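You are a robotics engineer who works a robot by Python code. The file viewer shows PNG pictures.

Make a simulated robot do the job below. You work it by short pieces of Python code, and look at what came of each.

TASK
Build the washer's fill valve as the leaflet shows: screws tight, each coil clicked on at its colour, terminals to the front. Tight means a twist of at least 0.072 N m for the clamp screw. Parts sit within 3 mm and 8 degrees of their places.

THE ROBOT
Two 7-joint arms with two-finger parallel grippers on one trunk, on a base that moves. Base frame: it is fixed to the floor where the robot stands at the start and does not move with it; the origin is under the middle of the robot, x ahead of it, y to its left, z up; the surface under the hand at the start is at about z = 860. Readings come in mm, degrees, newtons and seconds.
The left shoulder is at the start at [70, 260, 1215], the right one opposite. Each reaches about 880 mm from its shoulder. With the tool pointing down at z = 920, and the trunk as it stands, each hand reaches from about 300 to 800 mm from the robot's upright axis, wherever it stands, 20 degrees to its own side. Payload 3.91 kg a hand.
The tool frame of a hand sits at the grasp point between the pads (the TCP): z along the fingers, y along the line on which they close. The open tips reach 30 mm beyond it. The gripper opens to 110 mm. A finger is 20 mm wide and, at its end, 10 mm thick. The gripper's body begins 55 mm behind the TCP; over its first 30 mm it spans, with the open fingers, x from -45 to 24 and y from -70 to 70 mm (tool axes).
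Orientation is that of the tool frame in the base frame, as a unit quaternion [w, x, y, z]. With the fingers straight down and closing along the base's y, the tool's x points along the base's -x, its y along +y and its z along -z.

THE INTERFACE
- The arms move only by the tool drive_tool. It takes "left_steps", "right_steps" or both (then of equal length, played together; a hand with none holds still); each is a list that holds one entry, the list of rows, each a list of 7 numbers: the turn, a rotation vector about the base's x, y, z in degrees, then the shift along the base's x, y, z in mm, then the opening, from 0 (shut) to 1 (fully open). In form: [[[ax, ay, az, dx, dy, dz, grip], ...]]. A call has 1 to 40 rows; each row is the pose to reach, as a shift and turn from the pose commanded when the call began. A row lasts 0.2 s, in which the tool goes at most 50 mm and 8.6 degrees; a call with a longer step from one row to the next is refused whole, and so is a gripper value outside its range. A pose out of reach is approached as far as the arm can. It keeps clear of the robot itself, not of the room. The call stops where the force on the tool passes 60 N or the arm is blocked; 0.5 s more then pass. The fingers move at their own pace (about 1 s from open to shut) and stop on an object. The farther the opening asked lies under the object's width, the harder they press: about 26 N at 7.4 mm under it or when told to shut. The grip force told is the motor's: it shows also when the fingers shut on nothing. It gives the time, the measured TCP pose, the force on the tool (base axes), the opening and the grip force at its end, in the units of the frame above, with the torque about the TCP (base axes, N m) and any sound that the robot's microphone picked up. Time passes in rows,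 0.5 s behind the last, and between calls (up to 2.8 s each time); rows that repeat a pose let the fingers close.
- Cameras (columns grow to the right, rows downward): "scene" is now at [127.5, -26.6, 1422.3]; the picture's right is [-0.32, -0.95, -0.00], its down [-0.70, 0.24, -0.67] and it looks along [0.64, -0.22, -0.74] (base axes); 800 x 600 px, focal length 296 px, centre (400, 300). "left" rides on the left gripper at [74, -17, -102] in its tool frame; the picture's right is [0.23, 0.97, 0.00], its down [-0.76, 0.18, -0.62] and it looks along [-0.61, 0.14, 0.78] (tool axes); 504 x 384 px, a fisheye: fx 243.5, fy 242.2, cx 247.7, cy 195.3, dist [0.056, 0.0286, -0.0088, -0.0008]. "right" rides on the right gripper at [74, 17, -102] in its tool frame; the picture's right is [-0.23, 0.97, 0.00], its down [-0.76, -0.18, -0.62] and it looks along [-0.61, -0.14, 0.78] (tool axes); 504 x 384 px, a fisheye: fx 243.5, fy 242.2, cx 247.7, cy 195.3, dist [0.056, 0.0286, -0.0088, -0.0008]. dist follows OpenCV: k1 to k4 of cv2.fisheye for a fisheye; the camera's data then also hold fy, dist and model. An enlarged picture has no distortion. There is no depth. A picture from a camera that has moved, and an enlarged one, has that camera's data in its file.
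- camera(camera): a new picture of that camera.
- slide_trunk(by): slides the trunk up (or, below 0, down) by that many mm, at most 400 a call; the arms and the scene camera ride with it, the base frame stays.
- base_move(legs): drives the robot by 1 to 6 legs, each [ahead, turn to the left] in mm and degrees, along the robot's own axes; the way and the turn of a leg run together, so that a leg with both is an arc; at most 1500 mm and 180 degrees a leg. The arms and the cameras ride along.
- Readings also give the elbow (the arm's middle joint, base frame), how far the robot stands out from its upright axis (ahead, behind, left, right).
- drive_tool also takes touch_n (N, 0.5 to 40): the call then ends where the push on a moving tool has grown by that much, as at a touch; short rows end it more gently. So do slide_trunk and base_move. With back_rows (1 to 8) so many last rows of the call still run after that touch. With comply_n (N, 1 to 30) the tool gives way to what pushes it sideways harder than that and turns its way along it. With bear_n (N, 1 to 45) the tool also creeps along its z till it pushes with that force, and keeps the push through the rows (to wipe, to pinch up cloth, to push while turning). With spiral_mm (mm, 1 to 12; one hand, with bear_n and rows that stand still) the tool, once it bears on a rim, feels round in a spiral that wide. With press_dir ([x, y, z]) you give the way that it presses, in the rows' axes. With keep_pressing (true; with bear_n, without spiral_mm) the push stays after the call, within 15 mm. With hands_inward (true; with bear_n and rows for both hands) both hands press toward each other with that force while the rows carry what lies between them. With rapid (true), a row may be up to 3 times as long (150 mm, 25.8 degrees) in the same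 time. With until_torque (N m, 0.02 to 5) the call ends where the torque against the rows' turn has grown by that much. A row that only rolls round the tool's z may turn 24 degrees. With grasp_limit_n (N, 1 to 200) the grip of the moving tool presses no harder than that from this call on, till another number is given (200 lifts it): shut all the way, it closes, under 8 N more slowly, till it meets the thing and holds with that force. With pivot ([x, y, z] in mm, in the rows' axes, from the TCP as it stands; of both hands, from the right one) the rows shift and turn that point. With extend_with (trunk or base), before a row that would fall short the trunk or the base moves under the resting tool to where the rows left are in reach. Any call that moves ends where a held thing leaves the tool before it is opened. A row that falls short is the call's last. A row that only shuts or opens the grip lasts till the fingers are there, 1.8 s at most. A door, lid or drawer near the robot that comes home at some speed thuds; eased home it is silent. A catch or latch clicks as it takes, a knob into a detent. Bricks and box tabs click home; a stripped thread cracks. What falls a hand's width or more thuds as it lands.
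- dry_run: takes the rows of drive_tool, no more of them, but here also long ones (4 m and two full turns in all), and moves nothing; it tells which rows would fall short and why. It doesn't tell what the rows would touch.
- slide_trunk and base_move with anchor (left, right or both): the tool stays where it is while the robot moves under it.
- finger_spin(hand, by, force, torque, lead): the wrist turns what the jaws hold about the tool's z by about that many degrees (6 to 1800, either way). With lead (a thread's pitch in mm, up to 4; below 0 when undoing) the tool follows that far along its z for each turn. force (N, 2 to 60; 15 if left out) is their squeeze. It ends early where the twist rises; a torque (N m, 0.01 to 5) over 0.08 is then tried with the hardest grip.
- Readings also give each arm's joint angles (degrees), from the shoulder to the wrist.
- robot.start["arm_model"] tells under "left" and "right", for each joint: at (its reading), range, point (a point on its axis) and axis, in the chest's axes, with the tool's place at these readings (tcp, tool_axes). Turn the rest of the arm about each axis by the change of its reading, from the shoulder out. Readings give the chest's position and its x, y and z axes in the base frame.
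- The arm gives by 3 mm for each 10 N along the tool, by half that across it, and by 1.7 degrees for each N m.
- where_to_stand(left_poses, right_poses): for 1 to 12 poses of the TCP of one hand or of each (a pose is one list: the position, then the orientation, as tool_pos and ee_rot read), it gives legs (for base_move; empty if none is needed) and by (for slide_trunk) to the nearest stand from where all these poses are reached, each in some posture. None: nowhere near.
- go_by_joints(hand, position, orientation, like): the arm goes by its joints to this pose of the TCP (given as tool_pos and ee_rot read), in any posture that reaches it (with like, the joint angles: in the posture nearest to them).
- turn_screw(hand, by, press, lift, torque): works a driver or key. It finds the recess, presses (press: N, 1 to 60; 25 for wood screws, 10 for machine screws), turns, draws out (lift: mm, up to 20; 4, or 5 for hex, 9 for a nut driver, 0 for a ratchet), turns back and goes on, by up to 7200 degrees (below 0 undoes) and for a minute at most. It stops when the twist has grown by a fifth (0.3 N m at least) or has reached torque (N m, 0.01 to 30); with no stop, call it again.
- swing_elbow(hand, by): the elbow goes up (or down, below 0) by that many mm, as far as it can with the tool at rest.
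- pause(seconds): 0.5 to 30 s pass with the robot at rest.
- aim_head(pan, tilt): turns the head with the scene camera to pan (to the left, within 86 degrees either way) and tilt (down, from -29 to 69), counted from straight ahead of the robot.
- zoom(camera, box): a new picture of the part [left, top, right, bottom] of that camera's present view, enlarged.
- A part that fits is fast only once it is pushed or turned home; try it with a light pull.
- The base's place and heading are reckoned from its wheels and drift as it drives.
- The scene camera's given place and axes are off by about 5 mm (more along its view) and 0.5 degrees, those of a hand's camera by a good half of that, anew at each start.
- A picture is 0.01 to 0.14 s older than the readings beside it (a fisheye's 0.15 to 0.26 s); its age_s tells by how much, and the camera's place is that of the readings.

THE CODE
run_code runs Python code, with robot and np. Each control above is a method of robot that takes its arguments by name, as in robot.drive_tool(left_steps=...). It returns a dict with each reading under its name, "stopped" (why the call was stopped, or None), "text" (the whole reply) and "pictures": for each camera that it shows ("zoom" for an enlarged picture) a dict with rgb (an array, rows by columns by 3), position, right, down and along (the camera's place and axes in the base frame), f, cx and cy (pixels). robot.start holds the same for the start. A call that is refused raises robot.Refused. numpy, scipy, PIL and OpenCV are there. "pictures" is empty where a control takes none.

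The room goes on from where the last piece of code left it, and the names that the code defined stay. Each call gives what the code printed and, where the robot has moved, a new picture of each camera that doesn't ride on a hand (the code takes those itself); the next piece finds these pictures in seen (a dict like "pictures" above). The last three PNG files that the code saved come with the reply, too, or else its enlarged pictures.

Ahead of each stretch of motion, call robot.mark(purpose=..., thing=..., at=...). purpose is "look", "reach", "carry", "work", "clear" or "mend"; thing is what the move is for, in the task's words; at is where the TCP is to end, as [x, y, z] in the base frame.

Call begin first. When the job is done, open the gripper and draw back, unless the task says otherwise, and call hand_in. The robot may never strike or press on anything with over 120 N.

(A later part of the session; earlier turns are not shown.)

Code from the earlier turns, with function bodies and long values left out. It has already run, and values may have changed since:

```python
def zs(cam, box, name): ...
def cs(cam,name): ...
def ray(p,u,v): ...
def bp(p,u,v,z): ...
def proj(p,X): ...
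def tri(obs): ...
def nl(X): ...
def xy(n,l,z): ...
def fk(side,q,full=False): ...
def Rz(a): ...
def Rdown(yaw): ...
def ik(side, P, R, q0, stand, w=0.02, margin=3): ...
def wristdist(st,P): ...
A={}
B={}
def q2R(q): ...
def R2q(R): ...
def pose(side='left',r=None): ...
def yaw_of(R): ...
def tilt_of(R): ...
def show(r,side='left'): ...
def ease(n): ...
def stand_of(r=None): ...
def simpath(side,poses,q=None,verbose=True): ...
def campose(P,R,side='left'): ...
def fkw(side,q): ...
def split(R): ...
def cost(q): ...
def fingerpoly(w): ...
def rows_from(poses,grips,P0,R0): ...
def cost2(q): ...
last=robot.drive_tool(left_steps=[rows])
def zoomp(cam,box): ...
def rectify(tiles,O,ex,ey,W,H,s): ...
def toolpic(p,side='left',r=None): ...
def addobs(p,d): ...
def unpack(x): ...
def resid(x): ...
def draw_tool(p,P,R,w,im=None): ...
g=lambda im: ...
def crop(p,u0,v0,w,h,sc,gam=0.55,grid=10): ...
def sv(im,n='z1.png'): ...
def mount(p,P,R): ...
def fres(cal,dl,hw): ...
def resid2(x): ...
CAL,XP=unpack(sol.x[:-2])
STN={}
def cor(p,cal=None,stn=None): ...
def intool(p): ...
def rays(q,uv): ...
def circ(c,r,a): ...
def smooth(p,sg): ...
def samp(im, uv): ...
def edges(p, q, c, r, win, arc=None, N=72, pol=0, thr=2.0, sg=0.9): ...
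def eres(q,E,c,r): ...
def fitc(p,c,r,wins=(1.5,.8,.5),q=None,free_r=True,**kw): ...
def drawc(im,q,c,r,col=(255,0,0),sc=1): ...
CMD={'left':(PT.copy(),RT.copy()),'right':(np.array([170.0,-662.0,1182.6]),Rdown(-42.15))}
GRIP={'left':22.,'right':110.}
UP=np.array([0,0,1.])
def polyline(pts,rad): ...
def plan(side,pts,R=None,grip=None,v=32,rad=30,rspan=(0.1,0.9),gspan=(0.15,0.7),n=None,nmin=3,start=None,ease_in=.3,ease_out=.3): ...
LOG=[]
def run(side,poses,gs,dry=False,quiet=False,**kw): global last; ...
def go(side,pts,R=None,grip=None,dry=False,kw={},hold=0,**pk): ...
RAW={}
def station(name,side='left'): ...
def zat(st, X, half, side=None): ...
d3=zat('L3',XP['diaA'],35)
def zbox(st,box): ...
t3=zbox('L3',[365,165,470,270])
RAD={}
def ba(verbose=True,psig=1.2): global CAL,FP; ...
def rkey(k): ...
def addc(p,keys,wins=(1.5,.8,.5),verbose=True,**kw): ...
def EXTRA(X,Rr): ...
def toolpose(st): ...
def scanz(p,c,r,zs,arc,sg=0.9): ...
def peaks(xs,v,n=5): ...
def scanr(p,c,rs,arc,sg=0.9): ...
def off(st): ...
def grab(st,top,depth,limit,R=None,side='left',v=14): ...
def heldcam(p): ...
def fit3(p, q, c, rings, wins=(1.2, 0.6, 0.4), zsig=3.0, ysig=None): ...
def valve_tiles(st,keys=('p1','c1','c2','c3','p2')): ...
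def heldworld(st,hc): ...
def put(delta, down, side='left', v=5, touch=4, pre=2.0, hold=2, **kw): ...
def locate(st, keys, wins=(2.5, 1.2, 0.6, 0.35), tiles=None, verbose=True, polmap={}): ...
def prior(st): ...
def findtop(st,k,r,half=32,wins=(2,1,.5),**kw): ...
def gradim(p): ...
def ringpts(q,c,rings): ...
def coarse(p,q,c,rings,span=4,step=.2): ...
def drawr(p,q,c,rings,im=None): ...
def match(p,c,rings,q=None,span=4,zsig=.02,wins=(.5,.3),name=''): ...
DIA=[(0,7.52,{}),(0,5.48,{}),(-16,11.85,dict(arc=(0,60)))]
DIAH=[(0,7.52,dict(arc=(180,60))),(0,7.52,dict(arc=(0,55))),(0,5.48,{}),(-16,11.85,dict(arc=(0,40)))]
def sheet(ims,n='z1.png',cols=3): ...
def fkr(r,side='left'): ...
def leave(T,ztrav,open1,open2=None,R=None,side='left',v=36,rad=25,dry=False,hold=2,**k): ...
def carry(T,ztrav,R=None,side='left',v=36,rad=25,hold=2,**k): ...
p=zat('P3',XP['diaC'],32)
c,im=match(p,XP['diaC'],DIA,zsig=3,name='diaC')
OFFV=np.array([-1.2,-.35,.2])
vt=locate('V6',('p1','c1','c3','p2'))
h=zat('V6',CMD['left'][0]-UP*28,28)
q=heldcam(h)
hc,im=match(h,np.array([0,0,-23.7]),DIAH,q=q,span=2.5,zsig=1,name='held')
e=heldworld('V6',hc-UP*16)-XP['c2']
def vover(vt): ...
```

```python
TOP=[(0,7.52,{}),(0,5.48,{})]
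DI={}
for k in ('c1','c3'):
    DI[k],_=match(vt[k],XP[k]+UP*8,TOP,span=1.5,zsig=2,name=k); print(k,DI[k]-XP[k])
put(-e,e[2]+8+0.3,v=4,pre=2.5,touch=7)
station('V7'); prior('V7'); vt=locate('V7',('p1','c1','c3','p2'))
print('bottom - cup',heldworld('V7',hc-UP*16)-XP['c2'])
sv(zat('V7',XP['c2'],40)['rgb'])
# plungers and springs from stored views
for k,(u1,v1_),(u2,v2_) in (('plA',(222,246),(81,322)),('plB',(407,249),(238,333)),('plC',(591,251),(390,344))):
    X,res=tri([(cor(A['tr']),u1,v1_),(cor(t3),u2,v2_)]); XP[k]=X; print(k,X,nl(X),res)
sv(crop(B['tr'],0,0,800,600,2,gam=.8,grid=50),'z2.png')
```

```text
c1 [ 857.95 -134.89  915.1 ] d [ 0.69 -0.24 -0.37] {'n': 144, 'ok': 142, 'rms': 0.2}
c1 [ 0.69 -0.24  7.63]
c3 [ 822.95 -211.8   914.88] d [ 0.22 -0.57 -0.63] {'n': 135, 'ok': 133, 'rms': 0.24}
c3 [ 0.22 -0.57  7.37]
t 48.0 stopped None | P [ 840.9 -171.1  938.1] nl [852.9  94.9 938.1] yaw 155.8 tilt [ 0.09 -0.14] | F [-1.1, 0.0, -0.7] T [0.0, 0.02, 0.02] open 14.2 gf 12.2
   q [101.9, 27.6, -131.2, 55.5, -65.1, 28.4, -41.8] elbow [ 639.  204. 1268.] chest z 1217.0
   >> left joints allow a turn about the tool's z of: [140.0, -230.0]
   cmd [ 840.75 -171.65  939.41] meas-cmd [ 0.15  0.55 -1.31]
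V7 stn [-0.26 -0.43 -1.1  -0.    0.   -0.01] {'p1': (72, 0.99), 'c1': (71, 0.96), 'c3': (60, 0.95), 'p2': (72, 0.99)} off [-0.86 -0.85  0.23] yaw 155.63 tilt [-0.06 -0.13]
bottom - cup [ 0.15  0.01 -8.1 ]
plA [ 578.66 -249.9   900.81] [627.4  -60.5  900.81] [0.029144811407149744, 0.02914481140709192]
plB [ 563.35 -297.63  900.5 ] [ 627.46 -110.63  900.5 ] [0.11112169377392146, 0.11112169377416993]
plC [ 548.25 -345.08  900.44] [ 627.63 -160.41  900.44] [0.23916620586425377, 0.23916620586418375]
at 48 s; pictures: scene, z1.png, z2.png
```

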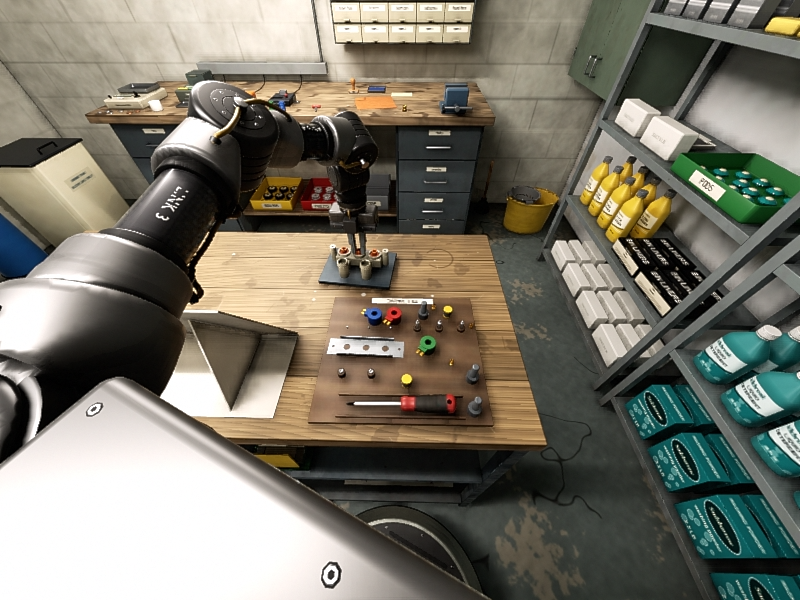

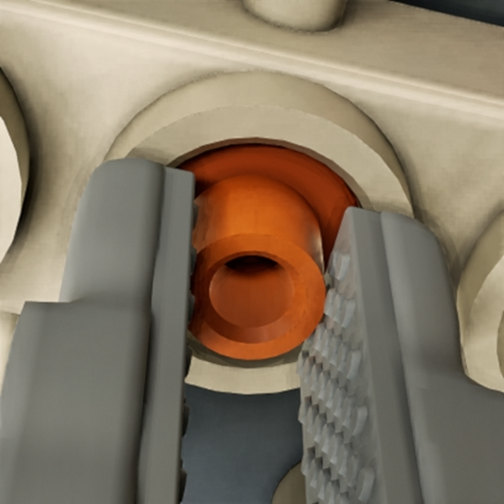

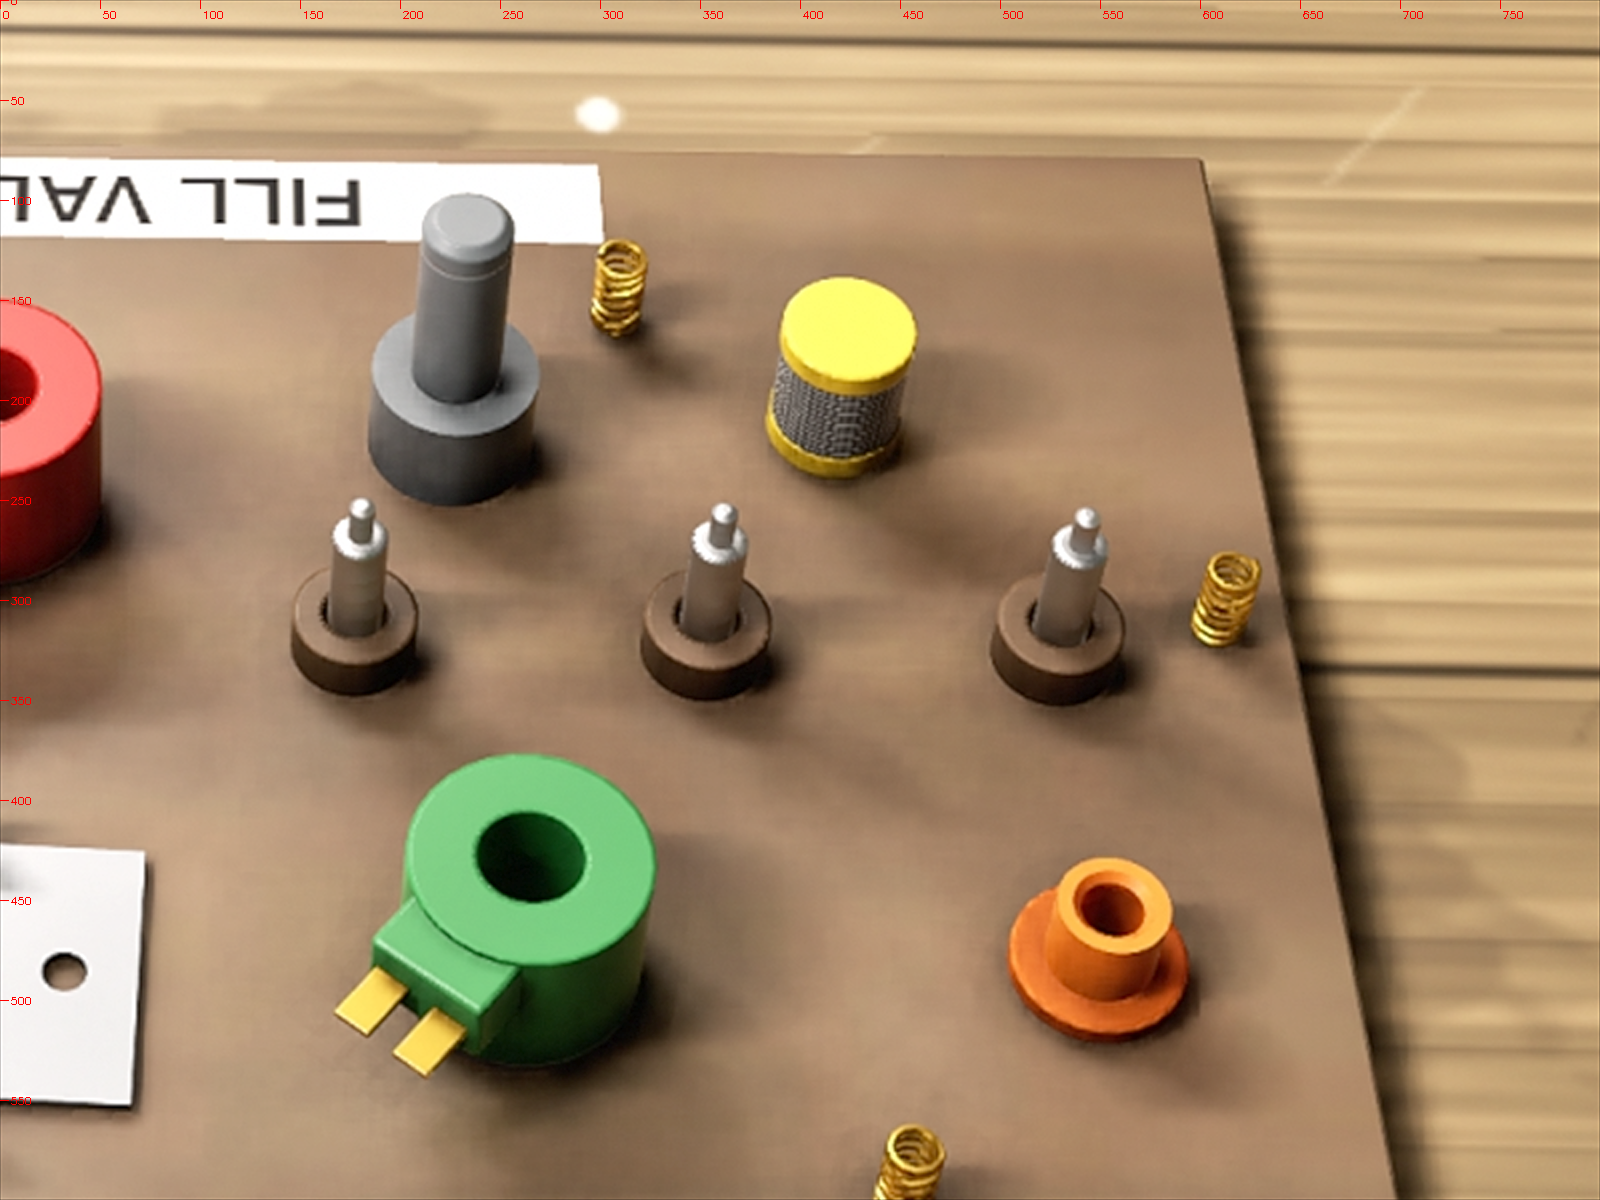

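```python
for k in ('plA','plB','plC'): XP[k][2]=900.6
robot.mark(purpose="reach", thing="first plunger", at=(XP['plA']+UP*14).round().tolist())
leave(XP['plA']+UP*(30+8),978,20,16)
station('P4'); prior('P4'); p=zat('P4',XP['plA']-UP*12,36)
sv(crop(p,0,0,504,504,2,gam=.8,grid=50))
```

```text
t 52.3 stopped None | P [ 579.3 -249.3  938.6] nl [627.8 -59.7 938.6] yaw 155.9 tilt [0.02 0.11] | F [-0.4, 0.1, -1.0] T [0.02, -0.02, 0.03] open 15.8 gf 0.0
   q [103.3, 22.1, -113.7, 104.5, -69.0, 7.4, 9.0] elbow [ 635.  164. 1285.] chest z 1213.8
   >> left joints allow a turn about the tool's z of: [190.0, -160.0]
   cmd [ 578.66 -249.9   938.6 ] meas-cmd [0.64 0.6  0.  ]
at 52 s; pictures: scene, z1.png
```

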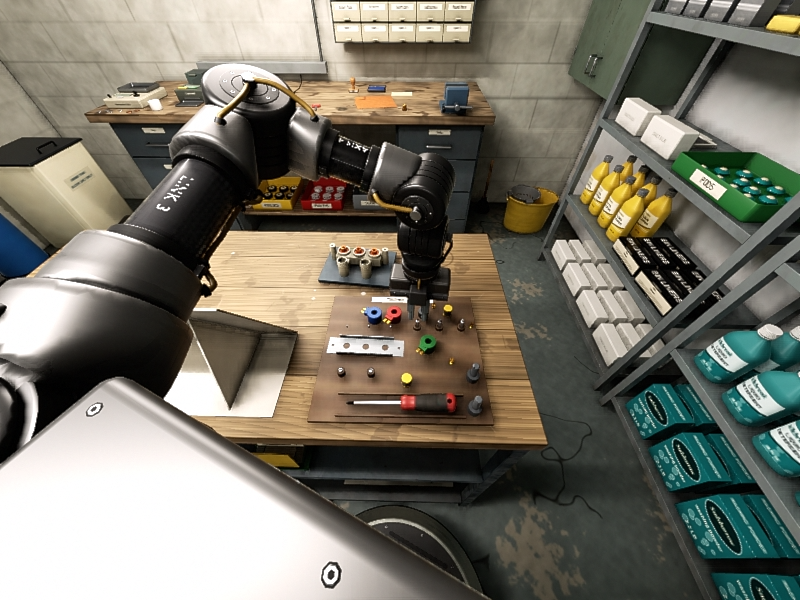

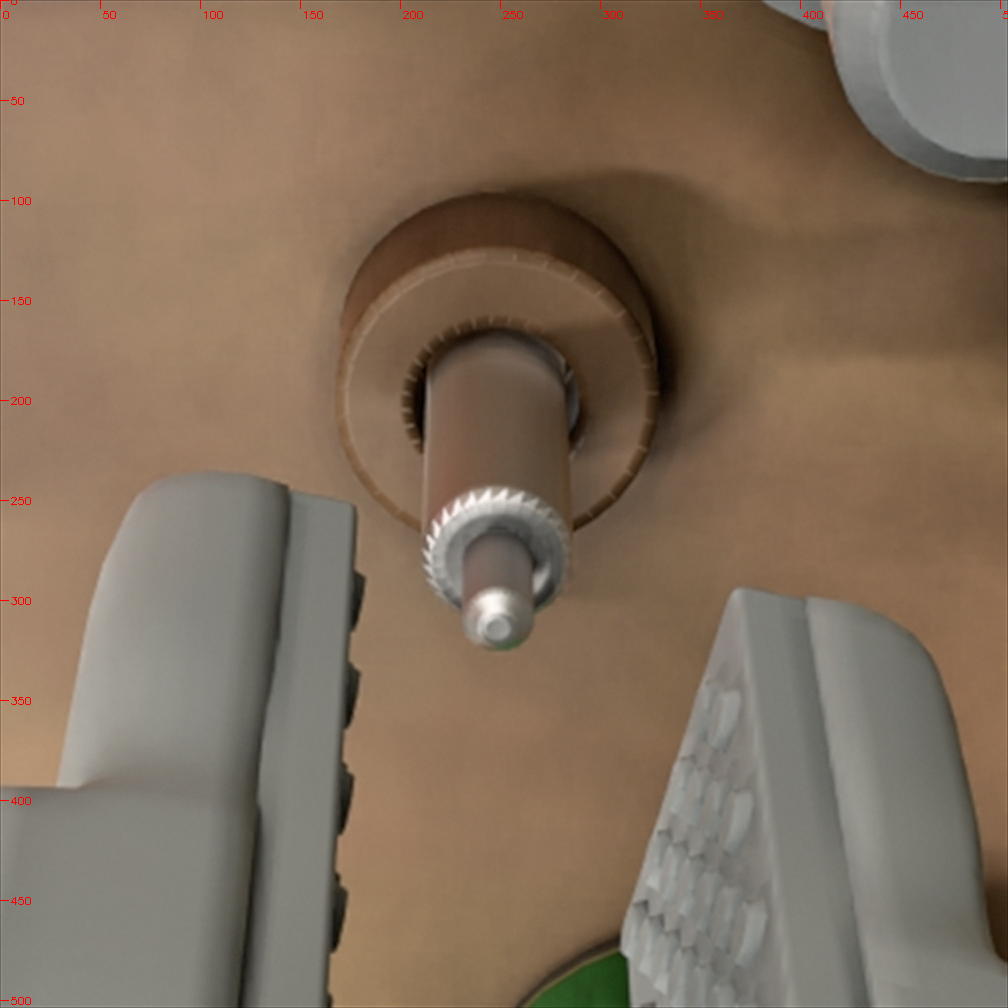

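```python
p4=p; q=cor(p4)
def zonaxis(q,xy_,u,v):
    d=ray(q,u,v); o=q['position']; t=((np.array(xy_[:2])-o[:2])@d[:2])/(d[:2]@d[:2]); return o+t*d
def rad_at(q,X,px): return px*((X-q['position'])@q['along'])/q['f']
Xt,res=tri([(q,248.5,313),(cor(B['tr']),180.5,253.5)]); print('tip',Xt,res)
Xs,res=tri([(q,248.3,278),(cor(B['tr']),180,268)]); print('shoulder',Xs,res,rad_at(q,Xs,37))
Xh,res=tri([(q,248.5,198),(cor(B['tr']),177.5,306.5)]); print('holder',Xh,res,rad_at(q,Xh,80.5))
for nm,(u,v) in dict(tip=(248.5,313),sh=(248.3,278),hol=(248.5,198)).items(): print(nm,zonaxis(q,Xs,u,v))
print('tip r',rad_at(q,Xt,17.3))
zs_=np.arange(862,880,.1); print(peaks(zs_,scanz(p4,Xh,8.9,zs_,(0,30))))
```

```text
tip [ 579.09 -249.93  900.25] [0.02464943614480664, 0.024649436144912096]
shoulder [ 579.26 -250.05  893.39] [0.11443293948478928, 0.11443293948468412] 3.7807117925853055
holder [ 579.41 -250.17  875.13] [0.11812987181034285, 0.11812987181022812] 8.930040031593279
tip [ 579.28 -249.94  900.58]
sh [ 579.28 -249.94  893.35]
hol [ 579.26 -250.02  874.74]
tip r 1.7116750815348964
[(865.0, -6.6), (868.1, -24.9), (875.9, 31.6), (877.4, 8.2), (878.2, -6.9)]
at 52 s; pictures: none, as the robot has not moved
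```

```python
grab('P4',np.r_[Xs[:2],900.3],16.3,12)
assert 5<last['left_opening']<9
station('G4'); g4=zat('G4',CMD['left'][0]-UP*26,28)
robot.mark(purpose="carry", thing="first plunger into the left diaphragm", at=(XP['c1']+UP*42).round().tolist())
OFFV=np.array([-1.0,-.6,.1])
# TCP is 13.7 above the tip's top, 45.7 above the bottom
carry(np.r_[DI['c1'][:2],915.2+5+45.7]-OFFV,990)
station('V8'); prior('V8'); vt=locate('V8',('p1','c2','c3','p2'))
h=zat('V8',CMD['left'][0]-UP*33,36)
sheet([crop(g4,0,0,504,504,1.8,gam=.8,grid=50),crop(h,0,0,504,504,1.8,gam=.8,grid=50)])
```

```text
t 54.3 stopped None | P [ 579.  -251.   914.3] nl [628.1 -61.4 914.3] yaw 155.9 tilt [-0.06  0.25] | F [-0.4, -0.3, 0.7] T [0.0, 0.02, 0.0] open 6.6 gf 16.1
   q [100.4, 21.6, -114.6, 102.9, -67.8, 5.0, 8.0] elbow [ 637.  157. 1268.] chest z 1213.8
   >> left joints allow a turn about the tool's z of: [190.0, -160.0]
   cmd [ 579.52 -250.17  913.95] meas-cmd [-0.52 -0.83  0.35]
t 58.2 stopped None | P [ 860.5 -134.5  966.2] nl [860.3 135.7 966.2] yaw 155.9 tilt [-0.06  0.25] | F [-0.5, 0.2, -0.4] T [-0.01, -0.03, 0.02] open 6.6 gf 15.9
   q [104.7, 31.4, -130.9, 55.0, -69.2, 28.9, -47.7] elbow [ 639.  230. 1283.] chest z 1215.6
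   >> left joints allow a turn about the tool's z of: [130.0, -230.0]
   cmd [ 858.95 -134.29  965.8 ] meas-cmd [ 1.55 -0.21  0.4 ]
V8 stn [ 0.87  0.46 -0.41  0.02 -0.09 -0.11] {'p1': (71, 0.99), 'c2': (72, 1.0), 'c3': (72, 0.99), 'p2': (72, 1.0)} off [-0.42 -1.04  0.65] yaw 155.70 tilt [-0.08  0.19]
at 58 s; pictures: scene, z1.png
```

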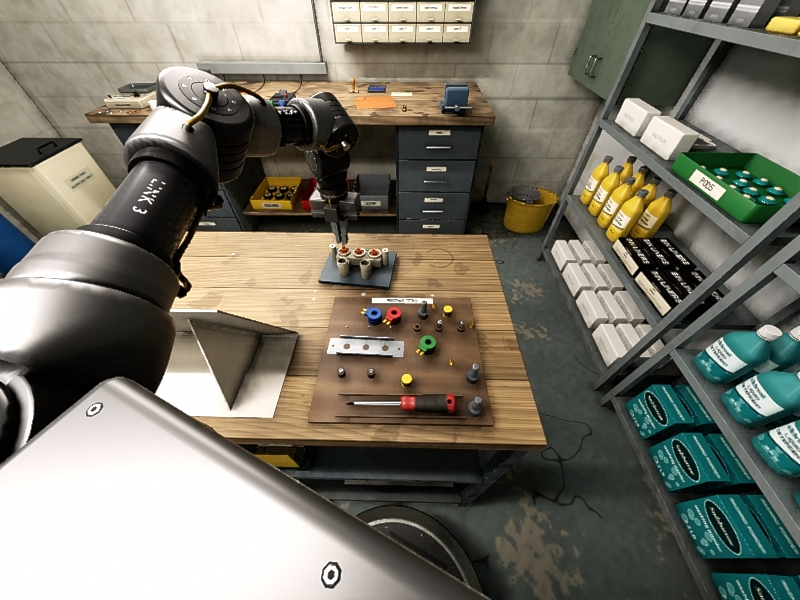

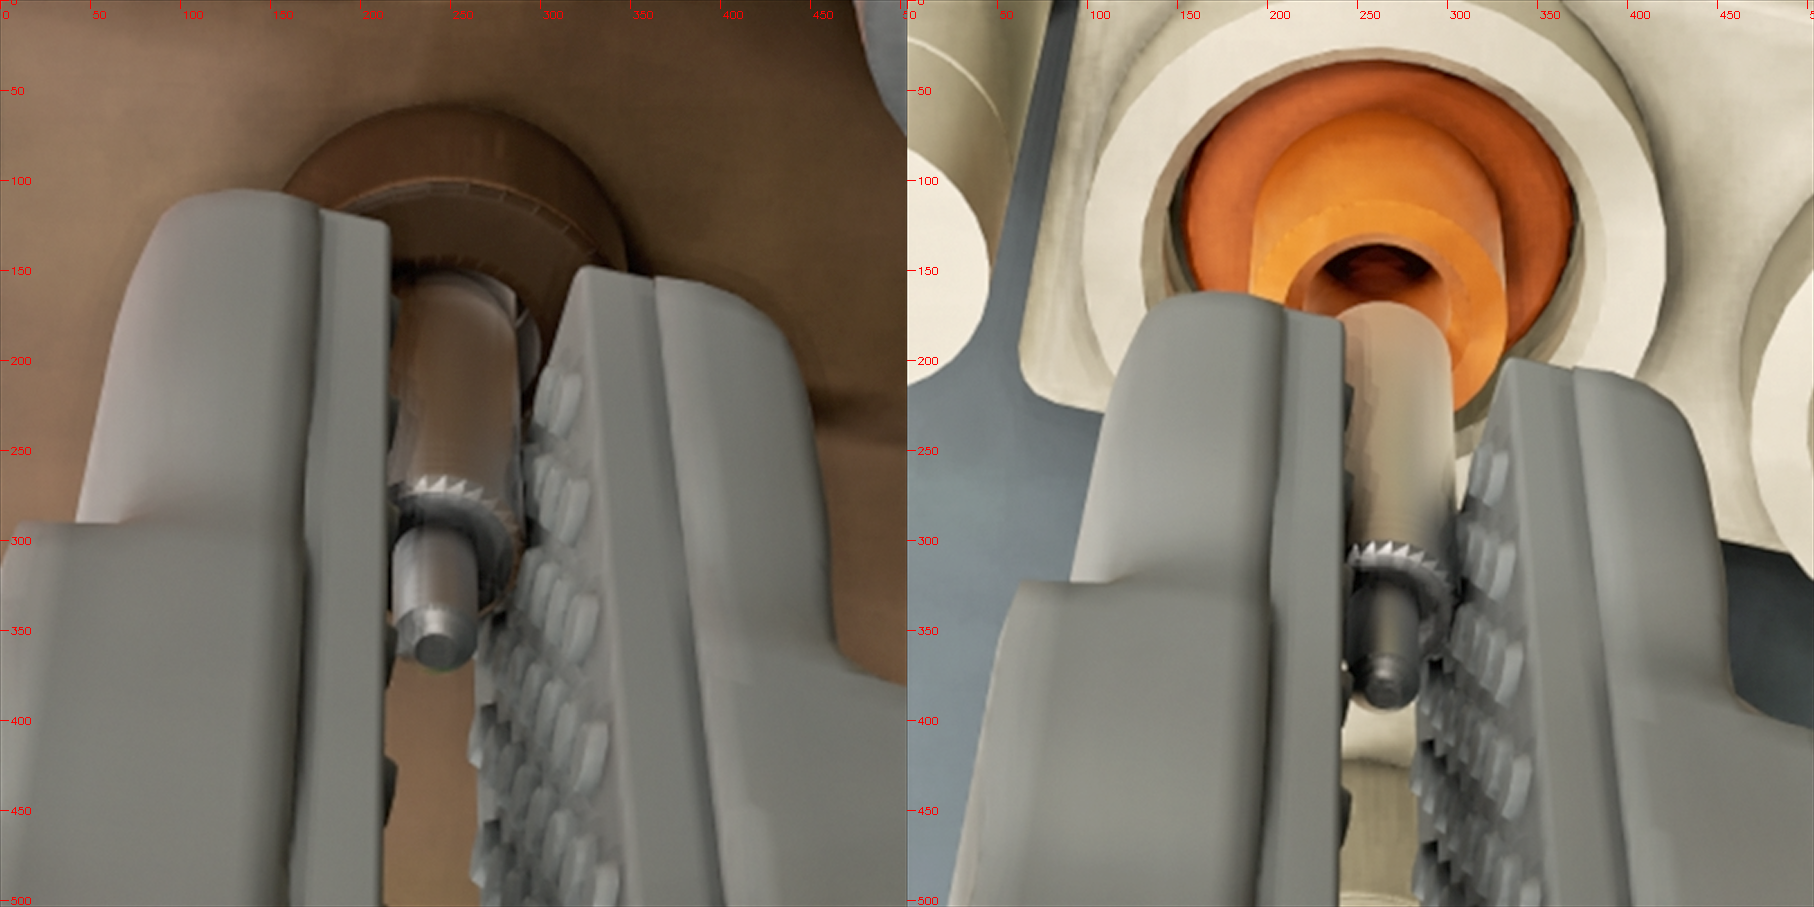

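```python
q=heldcam(h)
tip=bp(q,264,383,-13.7); print('tip',tip,bp(heldcam(g4),241,360.5,-13.7))
PB=[(0,3.75,dict(arc=(15,55),N=120))]
hb,im=match(h,np.r_[tip[:2],-45.2],PB,q=q,span=1.5,name='bottom')
DF=[(0,7.52,dict(arc=(0,75))),(0,5.48,dict(arc=(0,55)))]
d_,im2=match(h,np.r_[DI['c1'][:2],915.3],DF,span=1.5,name='dia'); print(d_-DI['c1'])
print('bottom - bore',heldworld('V8',hb)-d_,'tip - bore',heldworld('V8',tip)-d_)
for k in ('c2','c3'):
    DI[k],_=match(vt[k],XP[k]+UP*7.8,TOP,span=1.5,zsig=.3,name=k); print(k,DI[k]-XP[k])
sheet([im,im2])
```

```text
tip [  0.51   0.17 -13.7 ] [  0.65   0.14 -13.7 ]
bottom [ -0.06   0.12 -45.2 ] d [-0.57 -0.04  0.  ] {'n': 28, 'ok': 27, 'rms': 0.22}
dia [ 857.98 -135.03  915.3 ] d [ 0.03 -0.14 -0.  ] {'n': 51, 'ok': 48, 'rms': 0.36}
[ 0.03 -0.14  0.2 ]
bottom - bore [ 0.49 -0.28  5.95] tip - bore [ 0.   -0.19 37.46]
c2 [ 840.41 -172.87  915.02] d [ 0.43  0.07 -0.28] {'n': 139, 'ok': 138, 'rms': 0.25}
c2 [0.43 0.07 7.52]
c3 [ 823.   -211.89  915.12] d [ 0.28 -0.66 -0.19] {'n': 135, 'ok': 126, 'rms': 0.34}
c3 [ 0.28 -0.66  7.61]
at 58 s; pictures: z1.png
```

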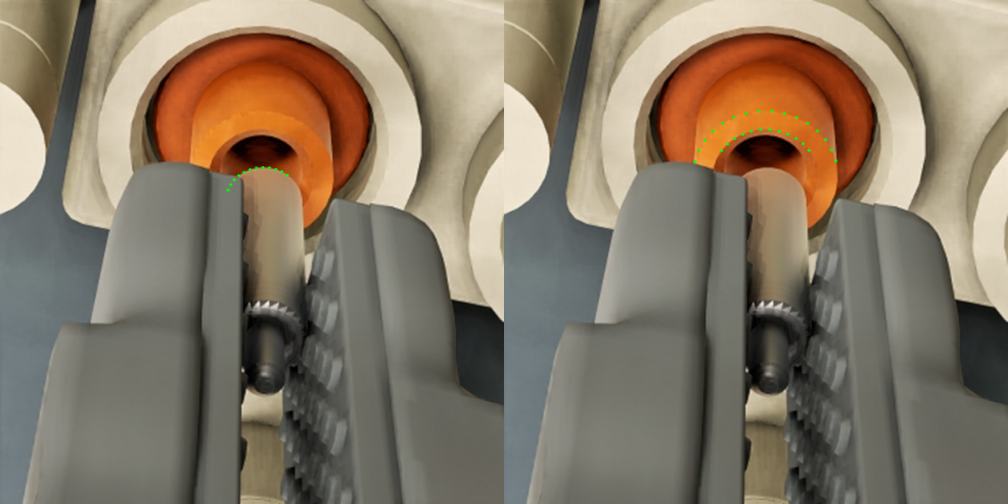

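```python
zs_=np.arange(866,884,.1); pk=peaks(zs_,scanz(d3,XP['diaA'],4.2,zs_,(180,25)),3); print(pk,XP['diaA'])
bz=max([p_ for p_ in pk if p_[0]<878],key=lambda p_:abs(p_[1]))[0]; BORE=XP['diaA'][2]-bz; print('bore depth',BORE)
assert 10<BORE<14.5
put([-.35,.25],5.45+BORE+.2,v=4.5,pre=3,touch=6)
station('V9'); prior('V9'); vt=locate('V9',('p1','c2','c3','p2'))
print('bottom - bore',heldworld('V9',hb-UP*.5)-d_)
h=zat('V9',CMD['left'][0]-UP*30,36); print(bp(heldcam(h),264,383,-13.7)); sv(crop(h,0,0,504,504,1.8,gam=.8,grid=50))
```

```text
[(868.4, 8.8), (873.9, 23.0), (883.5, 101.1)] [ 696.39 -138.99  884.54]
bore depth 10.639300948756727
t 60.2 stopped None | P [ 858.7 -134.2  950.3] nl [858.5 135.5 950.3] yaw 155.9 tilt [-0.06  0.25] | F [-1.1, 0.1, 0.1] T [0.0, -0.01, 0.01] open 6.6 gf 15.9
   q [103.0, 31.7, -130.4, 55.1, -67.9, 27.8, -47.2] elbow [ 639.  232. 1273.] chest z 1215.6
   >> left joints allow a turn about the tool's z of: [130.0, -230.0]
   cmd [ 858.6  -134.04  949.51] meas-cmd [ 0.1  -0.16  0.79]
V9 stn [-0.11  0.23  1.66  0.06  0.01  0.15] {'p1': (72, 0.97), 'c2': (72, 0.97), 'c3': (72, 1.0), 'p2': (72, 0.99)} off [-0.73 -0.28  0.79] yaw 155.75 tilt [-0.11  0.06]
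bottom - bore [ -0.2    0.63 -10.7 ]
[  1.76   1.08 -13.7 ]
at 60 s; pictures: scene, z1.png
```

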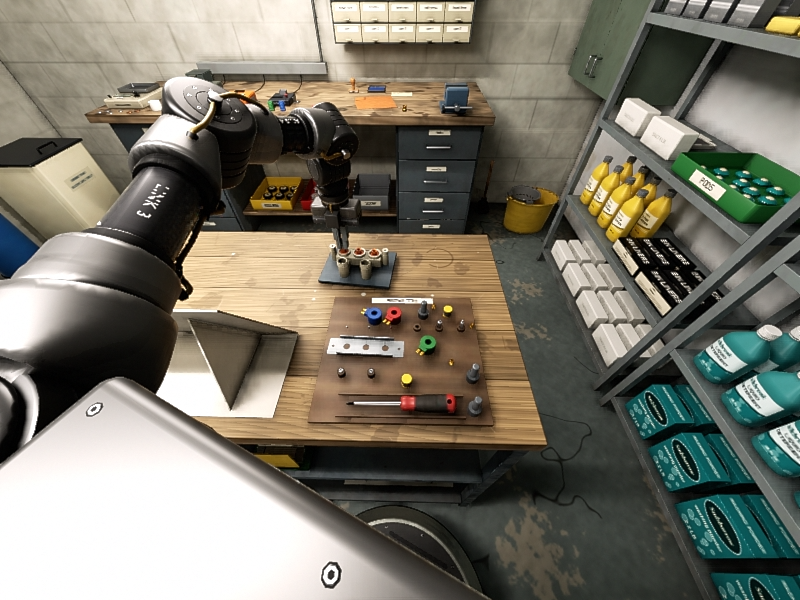

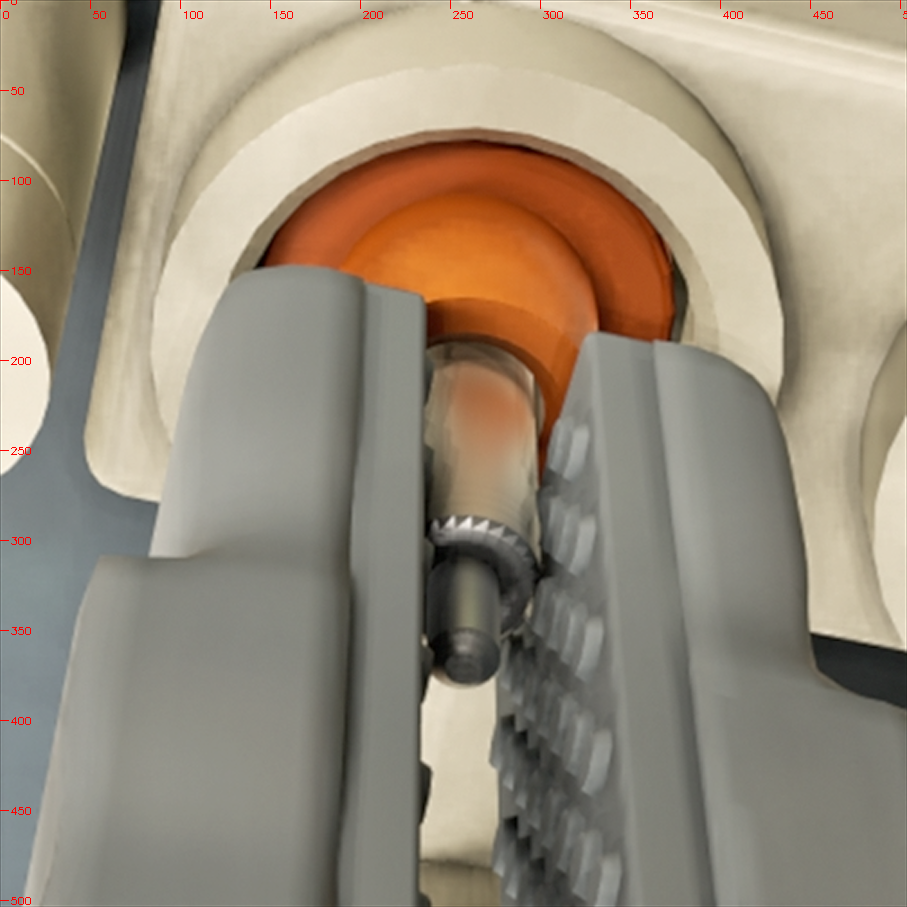

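```python
robot.mark(purpose="reach", thing="second plunger", at=(XP['plB']+UP*14).round().tolist())
leave(XP['plB']+UP*(30+8),995,14,16,rad=22)
PLH=[(-25.2,8.93,dict(arc=(0,120))),(-32.2,8.9,dict(arc=(0,60))),(-6.9,3.78,dict(arc=(0,120))),(-.9,1.7,dict(arc=(180,90)))]
print(match(p4,np.r_[Xs[:2],900.3],PLH,span=1,name='refA')[0]-Xs)
station('P5'); prior('P5'); p=zat('P5',XP['plB']-UP*12,36)
c,im=match(p,np.r_[XP['plB'][:2],900.3],PLH,span=3,name='plB'); sv(im)
```

```text
t 64.8 stopped None | P [ 563.4 -295.2  938.9] nl [ 626.8 -108.3  938.9] yaw 155.9 tilt [0.14 0.09] | F [1.1, 0.8, 0.1] T [-0.03, -0.01, 0.02] open 16.0 gf 0.0
   q [102.9, 14.6, -114.1, 96.7, -68.1, 10.0, 9.3] elbow [ 627.  113. 1284.] chest z 1214.4
   >> left joints allow a turn about the tool's z of: [190.0, -160.0]
   cmd [ 563.35 -297.63  938.6 ] meas-cmd [0.05 2.43 0.3 ]
refA [ 579.42 -250.03  900.3 ] d [0.16 0.02 0.  ] {'n': 120, 'ok': 63, 'rms': 0.78}
[0.16 0.02 6.91]
plB [ 563.71 -298.88  900.3 ] d [ 0.37 -1.24  0.  ] {'n': 111, 'ok': 69, 'rms': 0.74}
at 65 s; pictures: scene, z1.png
```

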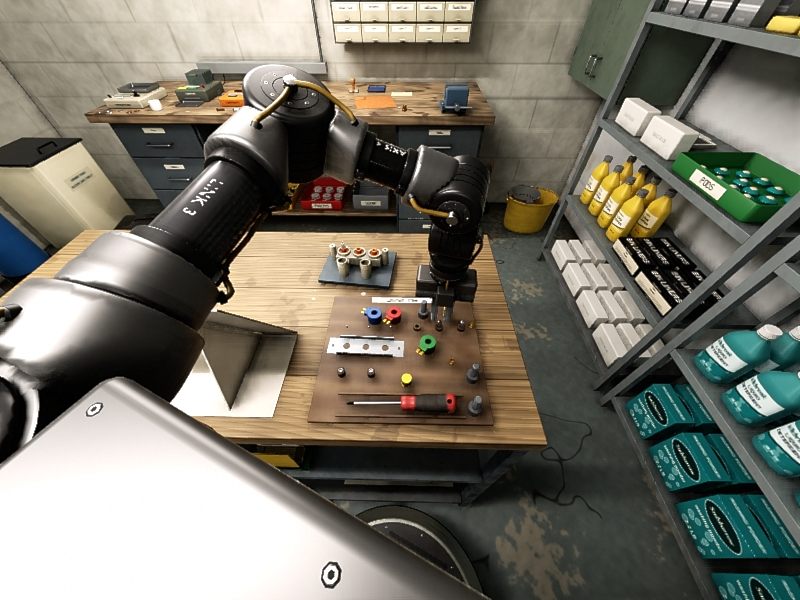

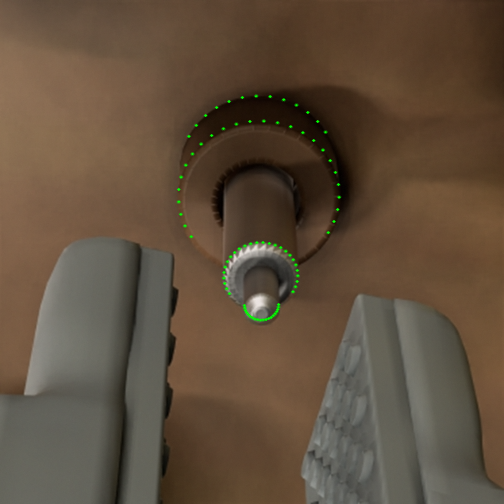

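```python
def plunger_to(st,c,k,label,name):
    grab(st,c,16.3,12)
    assert 5<last['left_opening']<9
    robot.mark(purpose="carry", thing=label, at=(XP[k]+UP*42).round().tolist())
    carry(np.r_[DI[k][:2],915.2+5+45.7]-OFFV,1000)
    station(name); prior(name); vt=locate(name,[x for x in ('p1','c1','c2','c3','p2') if x!=k])
    h=zat(name,CMD['left'][0]-UP*33,36); q=heldcam(h)
    hb,im=match(h,np.array([0,.15,-45.2]),PB,q=q,span=1.5,name='bottom')
    ht,im3=match(h,np.array([.3,.15,-13.7]),[(-.9,1.7,dict(arc=(180,80))),(-6.9,3.78,dict(arc=(10,45)))],q=q,span=1.5,name='tip')
    d_,im2=match(h,np.r_[DI[k][:2],915.3],DF,span=1.5,name='dia'); print(d_-DI[k])
    e=heldworld(name,hb)-d_; print('bottom - bore',e,'tip - bore',heldworld(name,ht)-d_)
    sheet([im,im2,im3]); return hb,d_,e,vt
OFFV=np.array([-.8,-.6,.4])
hb,d_,e,vt=plunger_to('P5',c,'c2',"second plunger into the middle diaphragm",'V10')
sheet(vover(vt),'z2.png',cols=2)
```

```text
t 66.8 stopped None | P [ 565.4 -299.5  915.1] nl [ 630.  -111.8  915.1] yaw 155.9 tilt [0.05 0.22] | F [0.3, 1.0, 1.5] T [0.03, 0.0, -0.01] open 6.6 gf 19.5
   q [100.2, 13.8, -115.1, 94.4, -66.9, 8.2, 8.1] elbow [ 630.  108. 1266.] chest z 1214.4
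   >> left joints allow a turn about the tool's z of: [190.0, -170.0]
   cmd [ 564.13 -299.79  913.88] meas-cmd [1.27 0.29 1.22]
t 70.9 stopped None | P [ 841.  -171.8  965.2] nl [853.2  94.3 965.2] yaw 155.9 tilt [0.02 0.11] | F [-0.4, 0.8, 0.3] T [0.0, 0.01, 0.01] open 6.6 gf 18.8
   q [104.4, 27.4, -130.2, 55.1, -69.0, 29.1, -43.5] elbow [ 640.  200. 1279.] chest z 1213.2
   >> left joints allow a turn about the tool's z of: [140.0, -220.0]
   cmd [ 841.21 -172.27  965.5 ] meas-cmd [-0.21  0.47 -0.3 ]
V10 stn [-0.34 -0.75  0.89 -0.09 -0.1  -0.07] {'p1': (72, 1.0), 'c1': (72, 0.96), 'c3': (72, 1.0), 'p2': (71, 0.99)} off [-0.49 -0.2   0.49] yaw 155.77 tilt [0.01 0.22]
bottom [  0.23  -0.15 -45.2 ] d [ 0.23 -0.3   0.  ] {'n': 27, 'ok': 26, 'rms': 0.23}
tip [  0.54   0.42 -13.7 ] d [ 0.24  0.27 -0.  ] {'n': 44, 'ok': 29, 'rms': 0.67}
dia [ 840.56 -172.84  915.3 ] d [ 0.14  0.04 -0.  ] {'n': 51, 'ok': 43, 'rms': 0.48}
[0.14 0.04 0.28]
bottom - bore [0.03 0.77 5.49] tip - bore [-0.5   0.26 36.99]
at 71 s; pictures: scene, z1.png, z2.png
```

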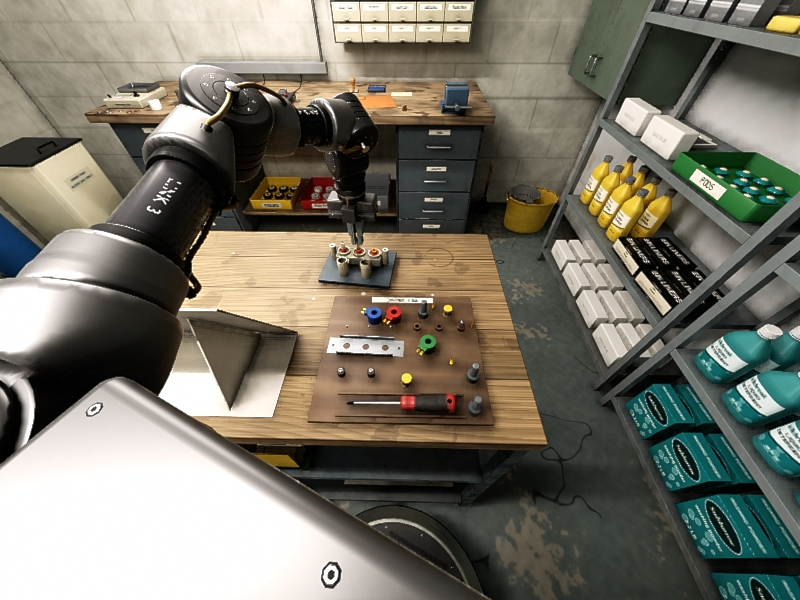

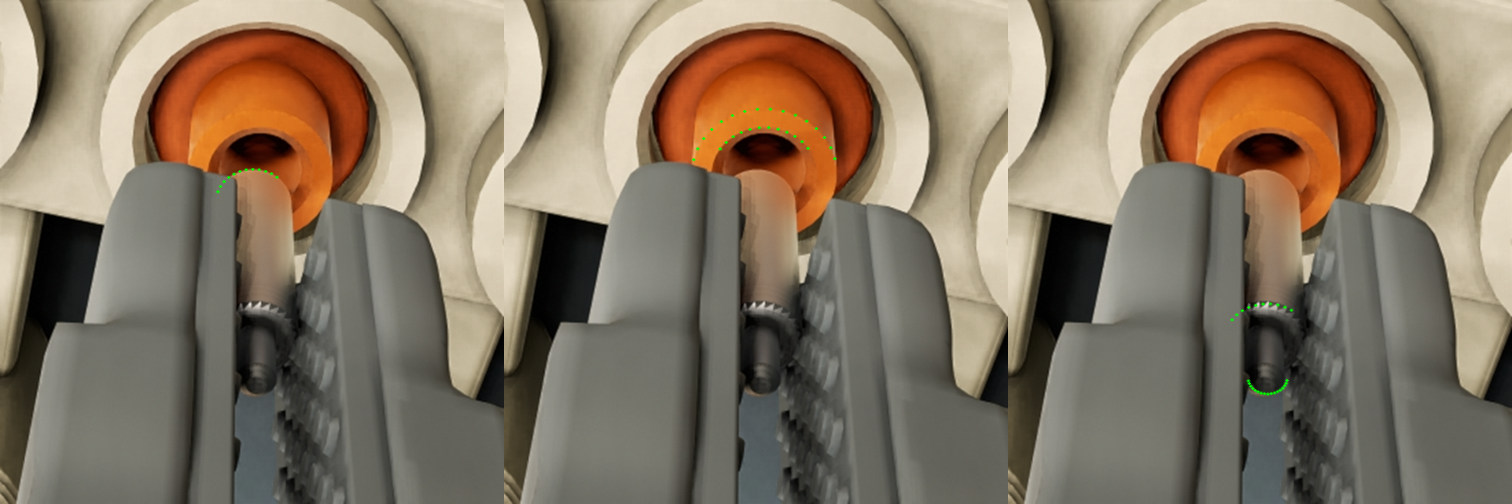

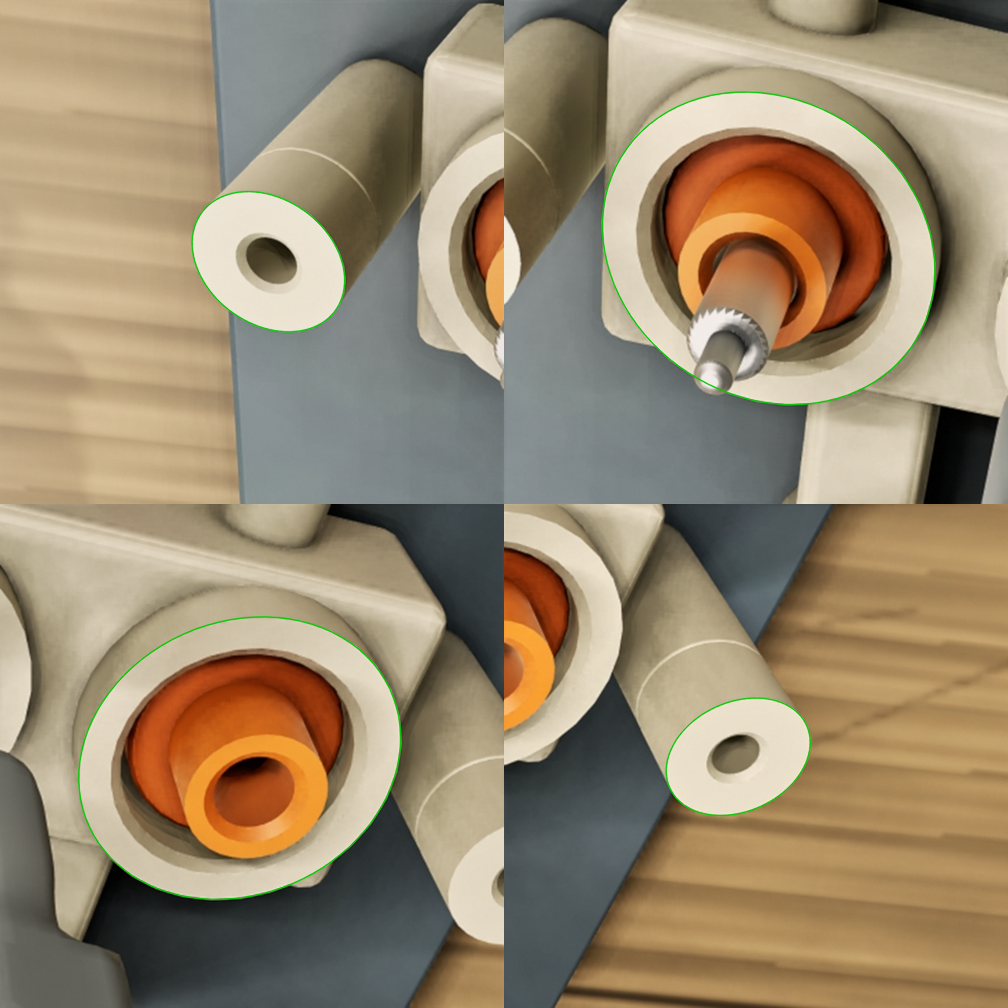

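```python
print('tip1',zonaxis(cor(vt['c1']),DI['c1'],207.5,378),DI['c1'])
put([.1,-.6],e[2]-.5+11.0,v=4.5,pre=3,touch=6)
station('V11'); prior('V11'); vt=locate('V11',('p1','c1','c3','p2'))
ee=heldworld('V11',hb-UP*.5)-d_; print('bottom - bore',ee)
assert last['stopped'] is None and ee[2]<-9.8 and abs(last['left_force'][2])<6
robot.mark(purpose="reach", thing="third plunger", at=(XP['plC']+UP*14).round().tolist())
leave(XP['plC']+UP*(30+8),995,14,15,rad=22)
station('P6'); prior('P6'); p=zat('P6',XP['plC']-UP*12,50)
c,im=match(p,np.r_[XP['plC'][:2],900.3],PLH,span=3,name='plC'); sv(im)
```

```text
tip1 [ 858.1  -134.72  935.88] [ 857.95 -134.89  915.1 ]
t 72.7 stopped None | P [ 841.1 -174.   951. ] nl [853.9  92.2 951. ] yaw 155.9 tilt [0.02 0.11] | F [0.8, 0.3, 0.7] T [0.02, 0.03, -0.01] open 6.6 gf 18.8
   q [102.8, 27.4, -129.9, 54.6, -67.8, 28.4, -43.1] elbow [ 640.  199. 1271.] chest z 1213.2
   >> left joints allow a turn about the tool's z of: [140.0, -220.0]
   cmd [ 841.31 -172.87  949.51] meas-cmd [-0.21 -1.13  1.49]
V11 stn [-0.1   0.76 -0.21  0.01  0.04 -0.1 ] {'p1': (72, 0.99), 'c1': (71, 0.96), 'c3': (72, 0.97), 'p2': (71, 0.99)} off [-1.22 -0.55  1.35] yaw 155.82 tilt [0.01 0.15]
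bottom - bore [ -0.59  -0.24 -10.14]
t 77.6 stopped None | P [ 547.7 -344.6  937. ] nl [ 627.  -160.1  937. ] yaw 156.0 tilt [-0.22  0.05] | F [0.2, 0.9, 0.8] T [0.05, -0.01, -0.03] open 14.8 gf 0.0
   q [101.9, 7.1, -114.0, 86.5, -68.1, 13.2, 7.4] elbow [ 613.   65. 1280.] chest z 1216.2
   >> left joints allow a turn about the tool's z of: [190.0, -170.0]
   cmd [ 548.25 -345.08  938.6 ] meas-cmd [-0.55  0.48 -1.6 ]
plC [ 548.32 -346.29  900.3 ] d [ 0.08 -1.21  0.  ] {'n': 130, 'ok': 94, 'rms': 0.7}
at 78 s; pictures: scene, z1.png
```

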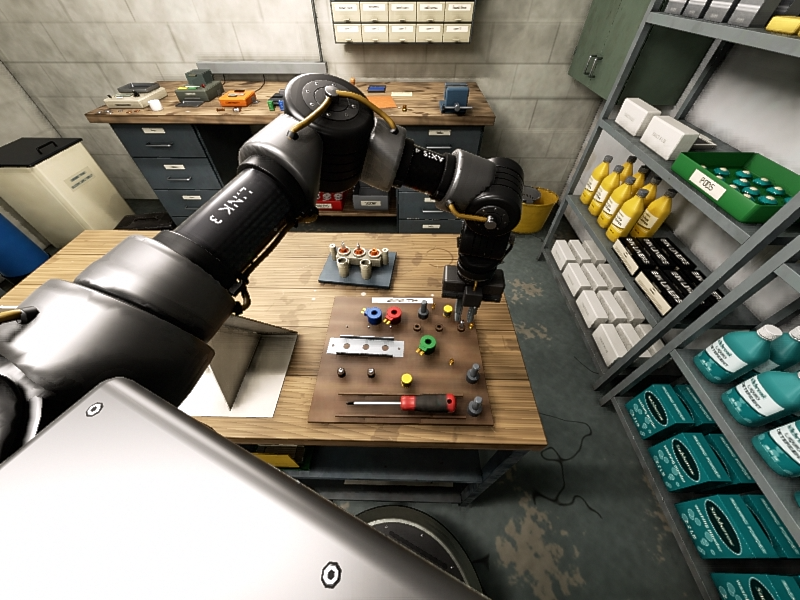

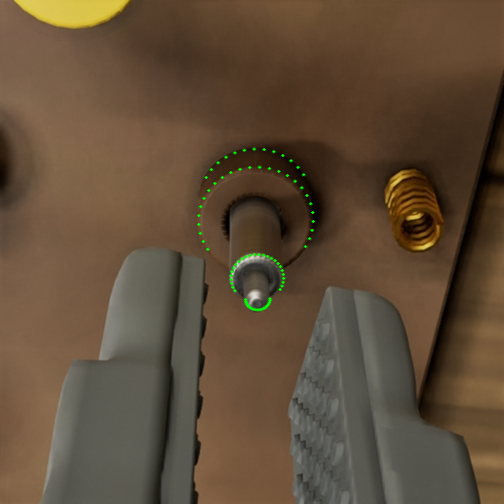

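```python
p6=p; sB=zat('P6',bp(cor(p6),415,210,875),22)
hb,d_,e,vt=plunger_to('P6',c,'c3',"third plunger into the right diaphragm",'V12')
sv(crop(sB,0,0,504,504,2,gam=.8,grid=50),'z2.png')
```

```text
t 79.7 stopped None | P [ 548.8 -345.7  914.9] nl [ 628.3 -160.8  914.9] yaw 156.0 tilt [-0.2   0.16] | F [0.2, 1.2, -0.8] T [0.01, -0.04, -0.01] open 6.5 gf 20.2
   q [99.3, 6.4, -115.1, 84.5, -66.9, 11.7, 6.5] elbow [ 616.   61. 1265.] chest z 1216.2
   >> left joints allow a turn about the tool's z of: [190.0, -170.0]
   cmd [ 548.61 -346.44  914.32] meas-cmd [0.19 0.74 0.58]
t 83.9 stopped None | P [ 824.1 -209.7  965.3] nl [848.7  53.  965.3] yaw 156.0 tilt [ 0.11 -0.02] | F [-0.5, 0.3, 0.2] T [-0.03, 0.0, -0.01] open 6.5 gf 20.7
   q [104.0, 22.7, -130.5, 53.6, -68.2, 30.7, -39.7] elbow [ 634.  172. 1278.] chest z 1213.5
   >> left joints allow a turn about the tool's z of: [140.0, -220.0]
   cmd [ 823.8  -211.29  965.5 ] meas-cmd [ 0.3   1.59 -0.2 ]
V12 stn [ 0.72  0.27  0.87 -0.11 -0.1  -0.14] {'p1': (72, 1.0), 'c1': (67, 1.0), 'c2': (70, 0.97), 'p2': (70, 0.97)} off [-1.64  0.48  0.79] yaw 155.87 tilt [0.02 0.1 ]
bottom [ -0.19  -0.11 -45.2 ] d [-0.19 -0.26  0.  ] {'n': 29, 'ok': 28, 'rms': 0.24}
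tip [  0.56   0.52 -13.7 ] d [0.26 0.37 0.  ] {'n': 46, 'ok': 36, 'rms': 0.59}
dia [ 823.25 -211.67  915.3 ] d [ 0.25  0.23 -0.  ] {'n': 52, 'ok': 49, 'rms': 0.4}
[0.25 0.23 0.18]
bottom - bore [-0.84  0.97  5.79] tip - bore [-1.81  0.64 37.29]
at 84 s; pictures: scene, z1.png, z2.png
```

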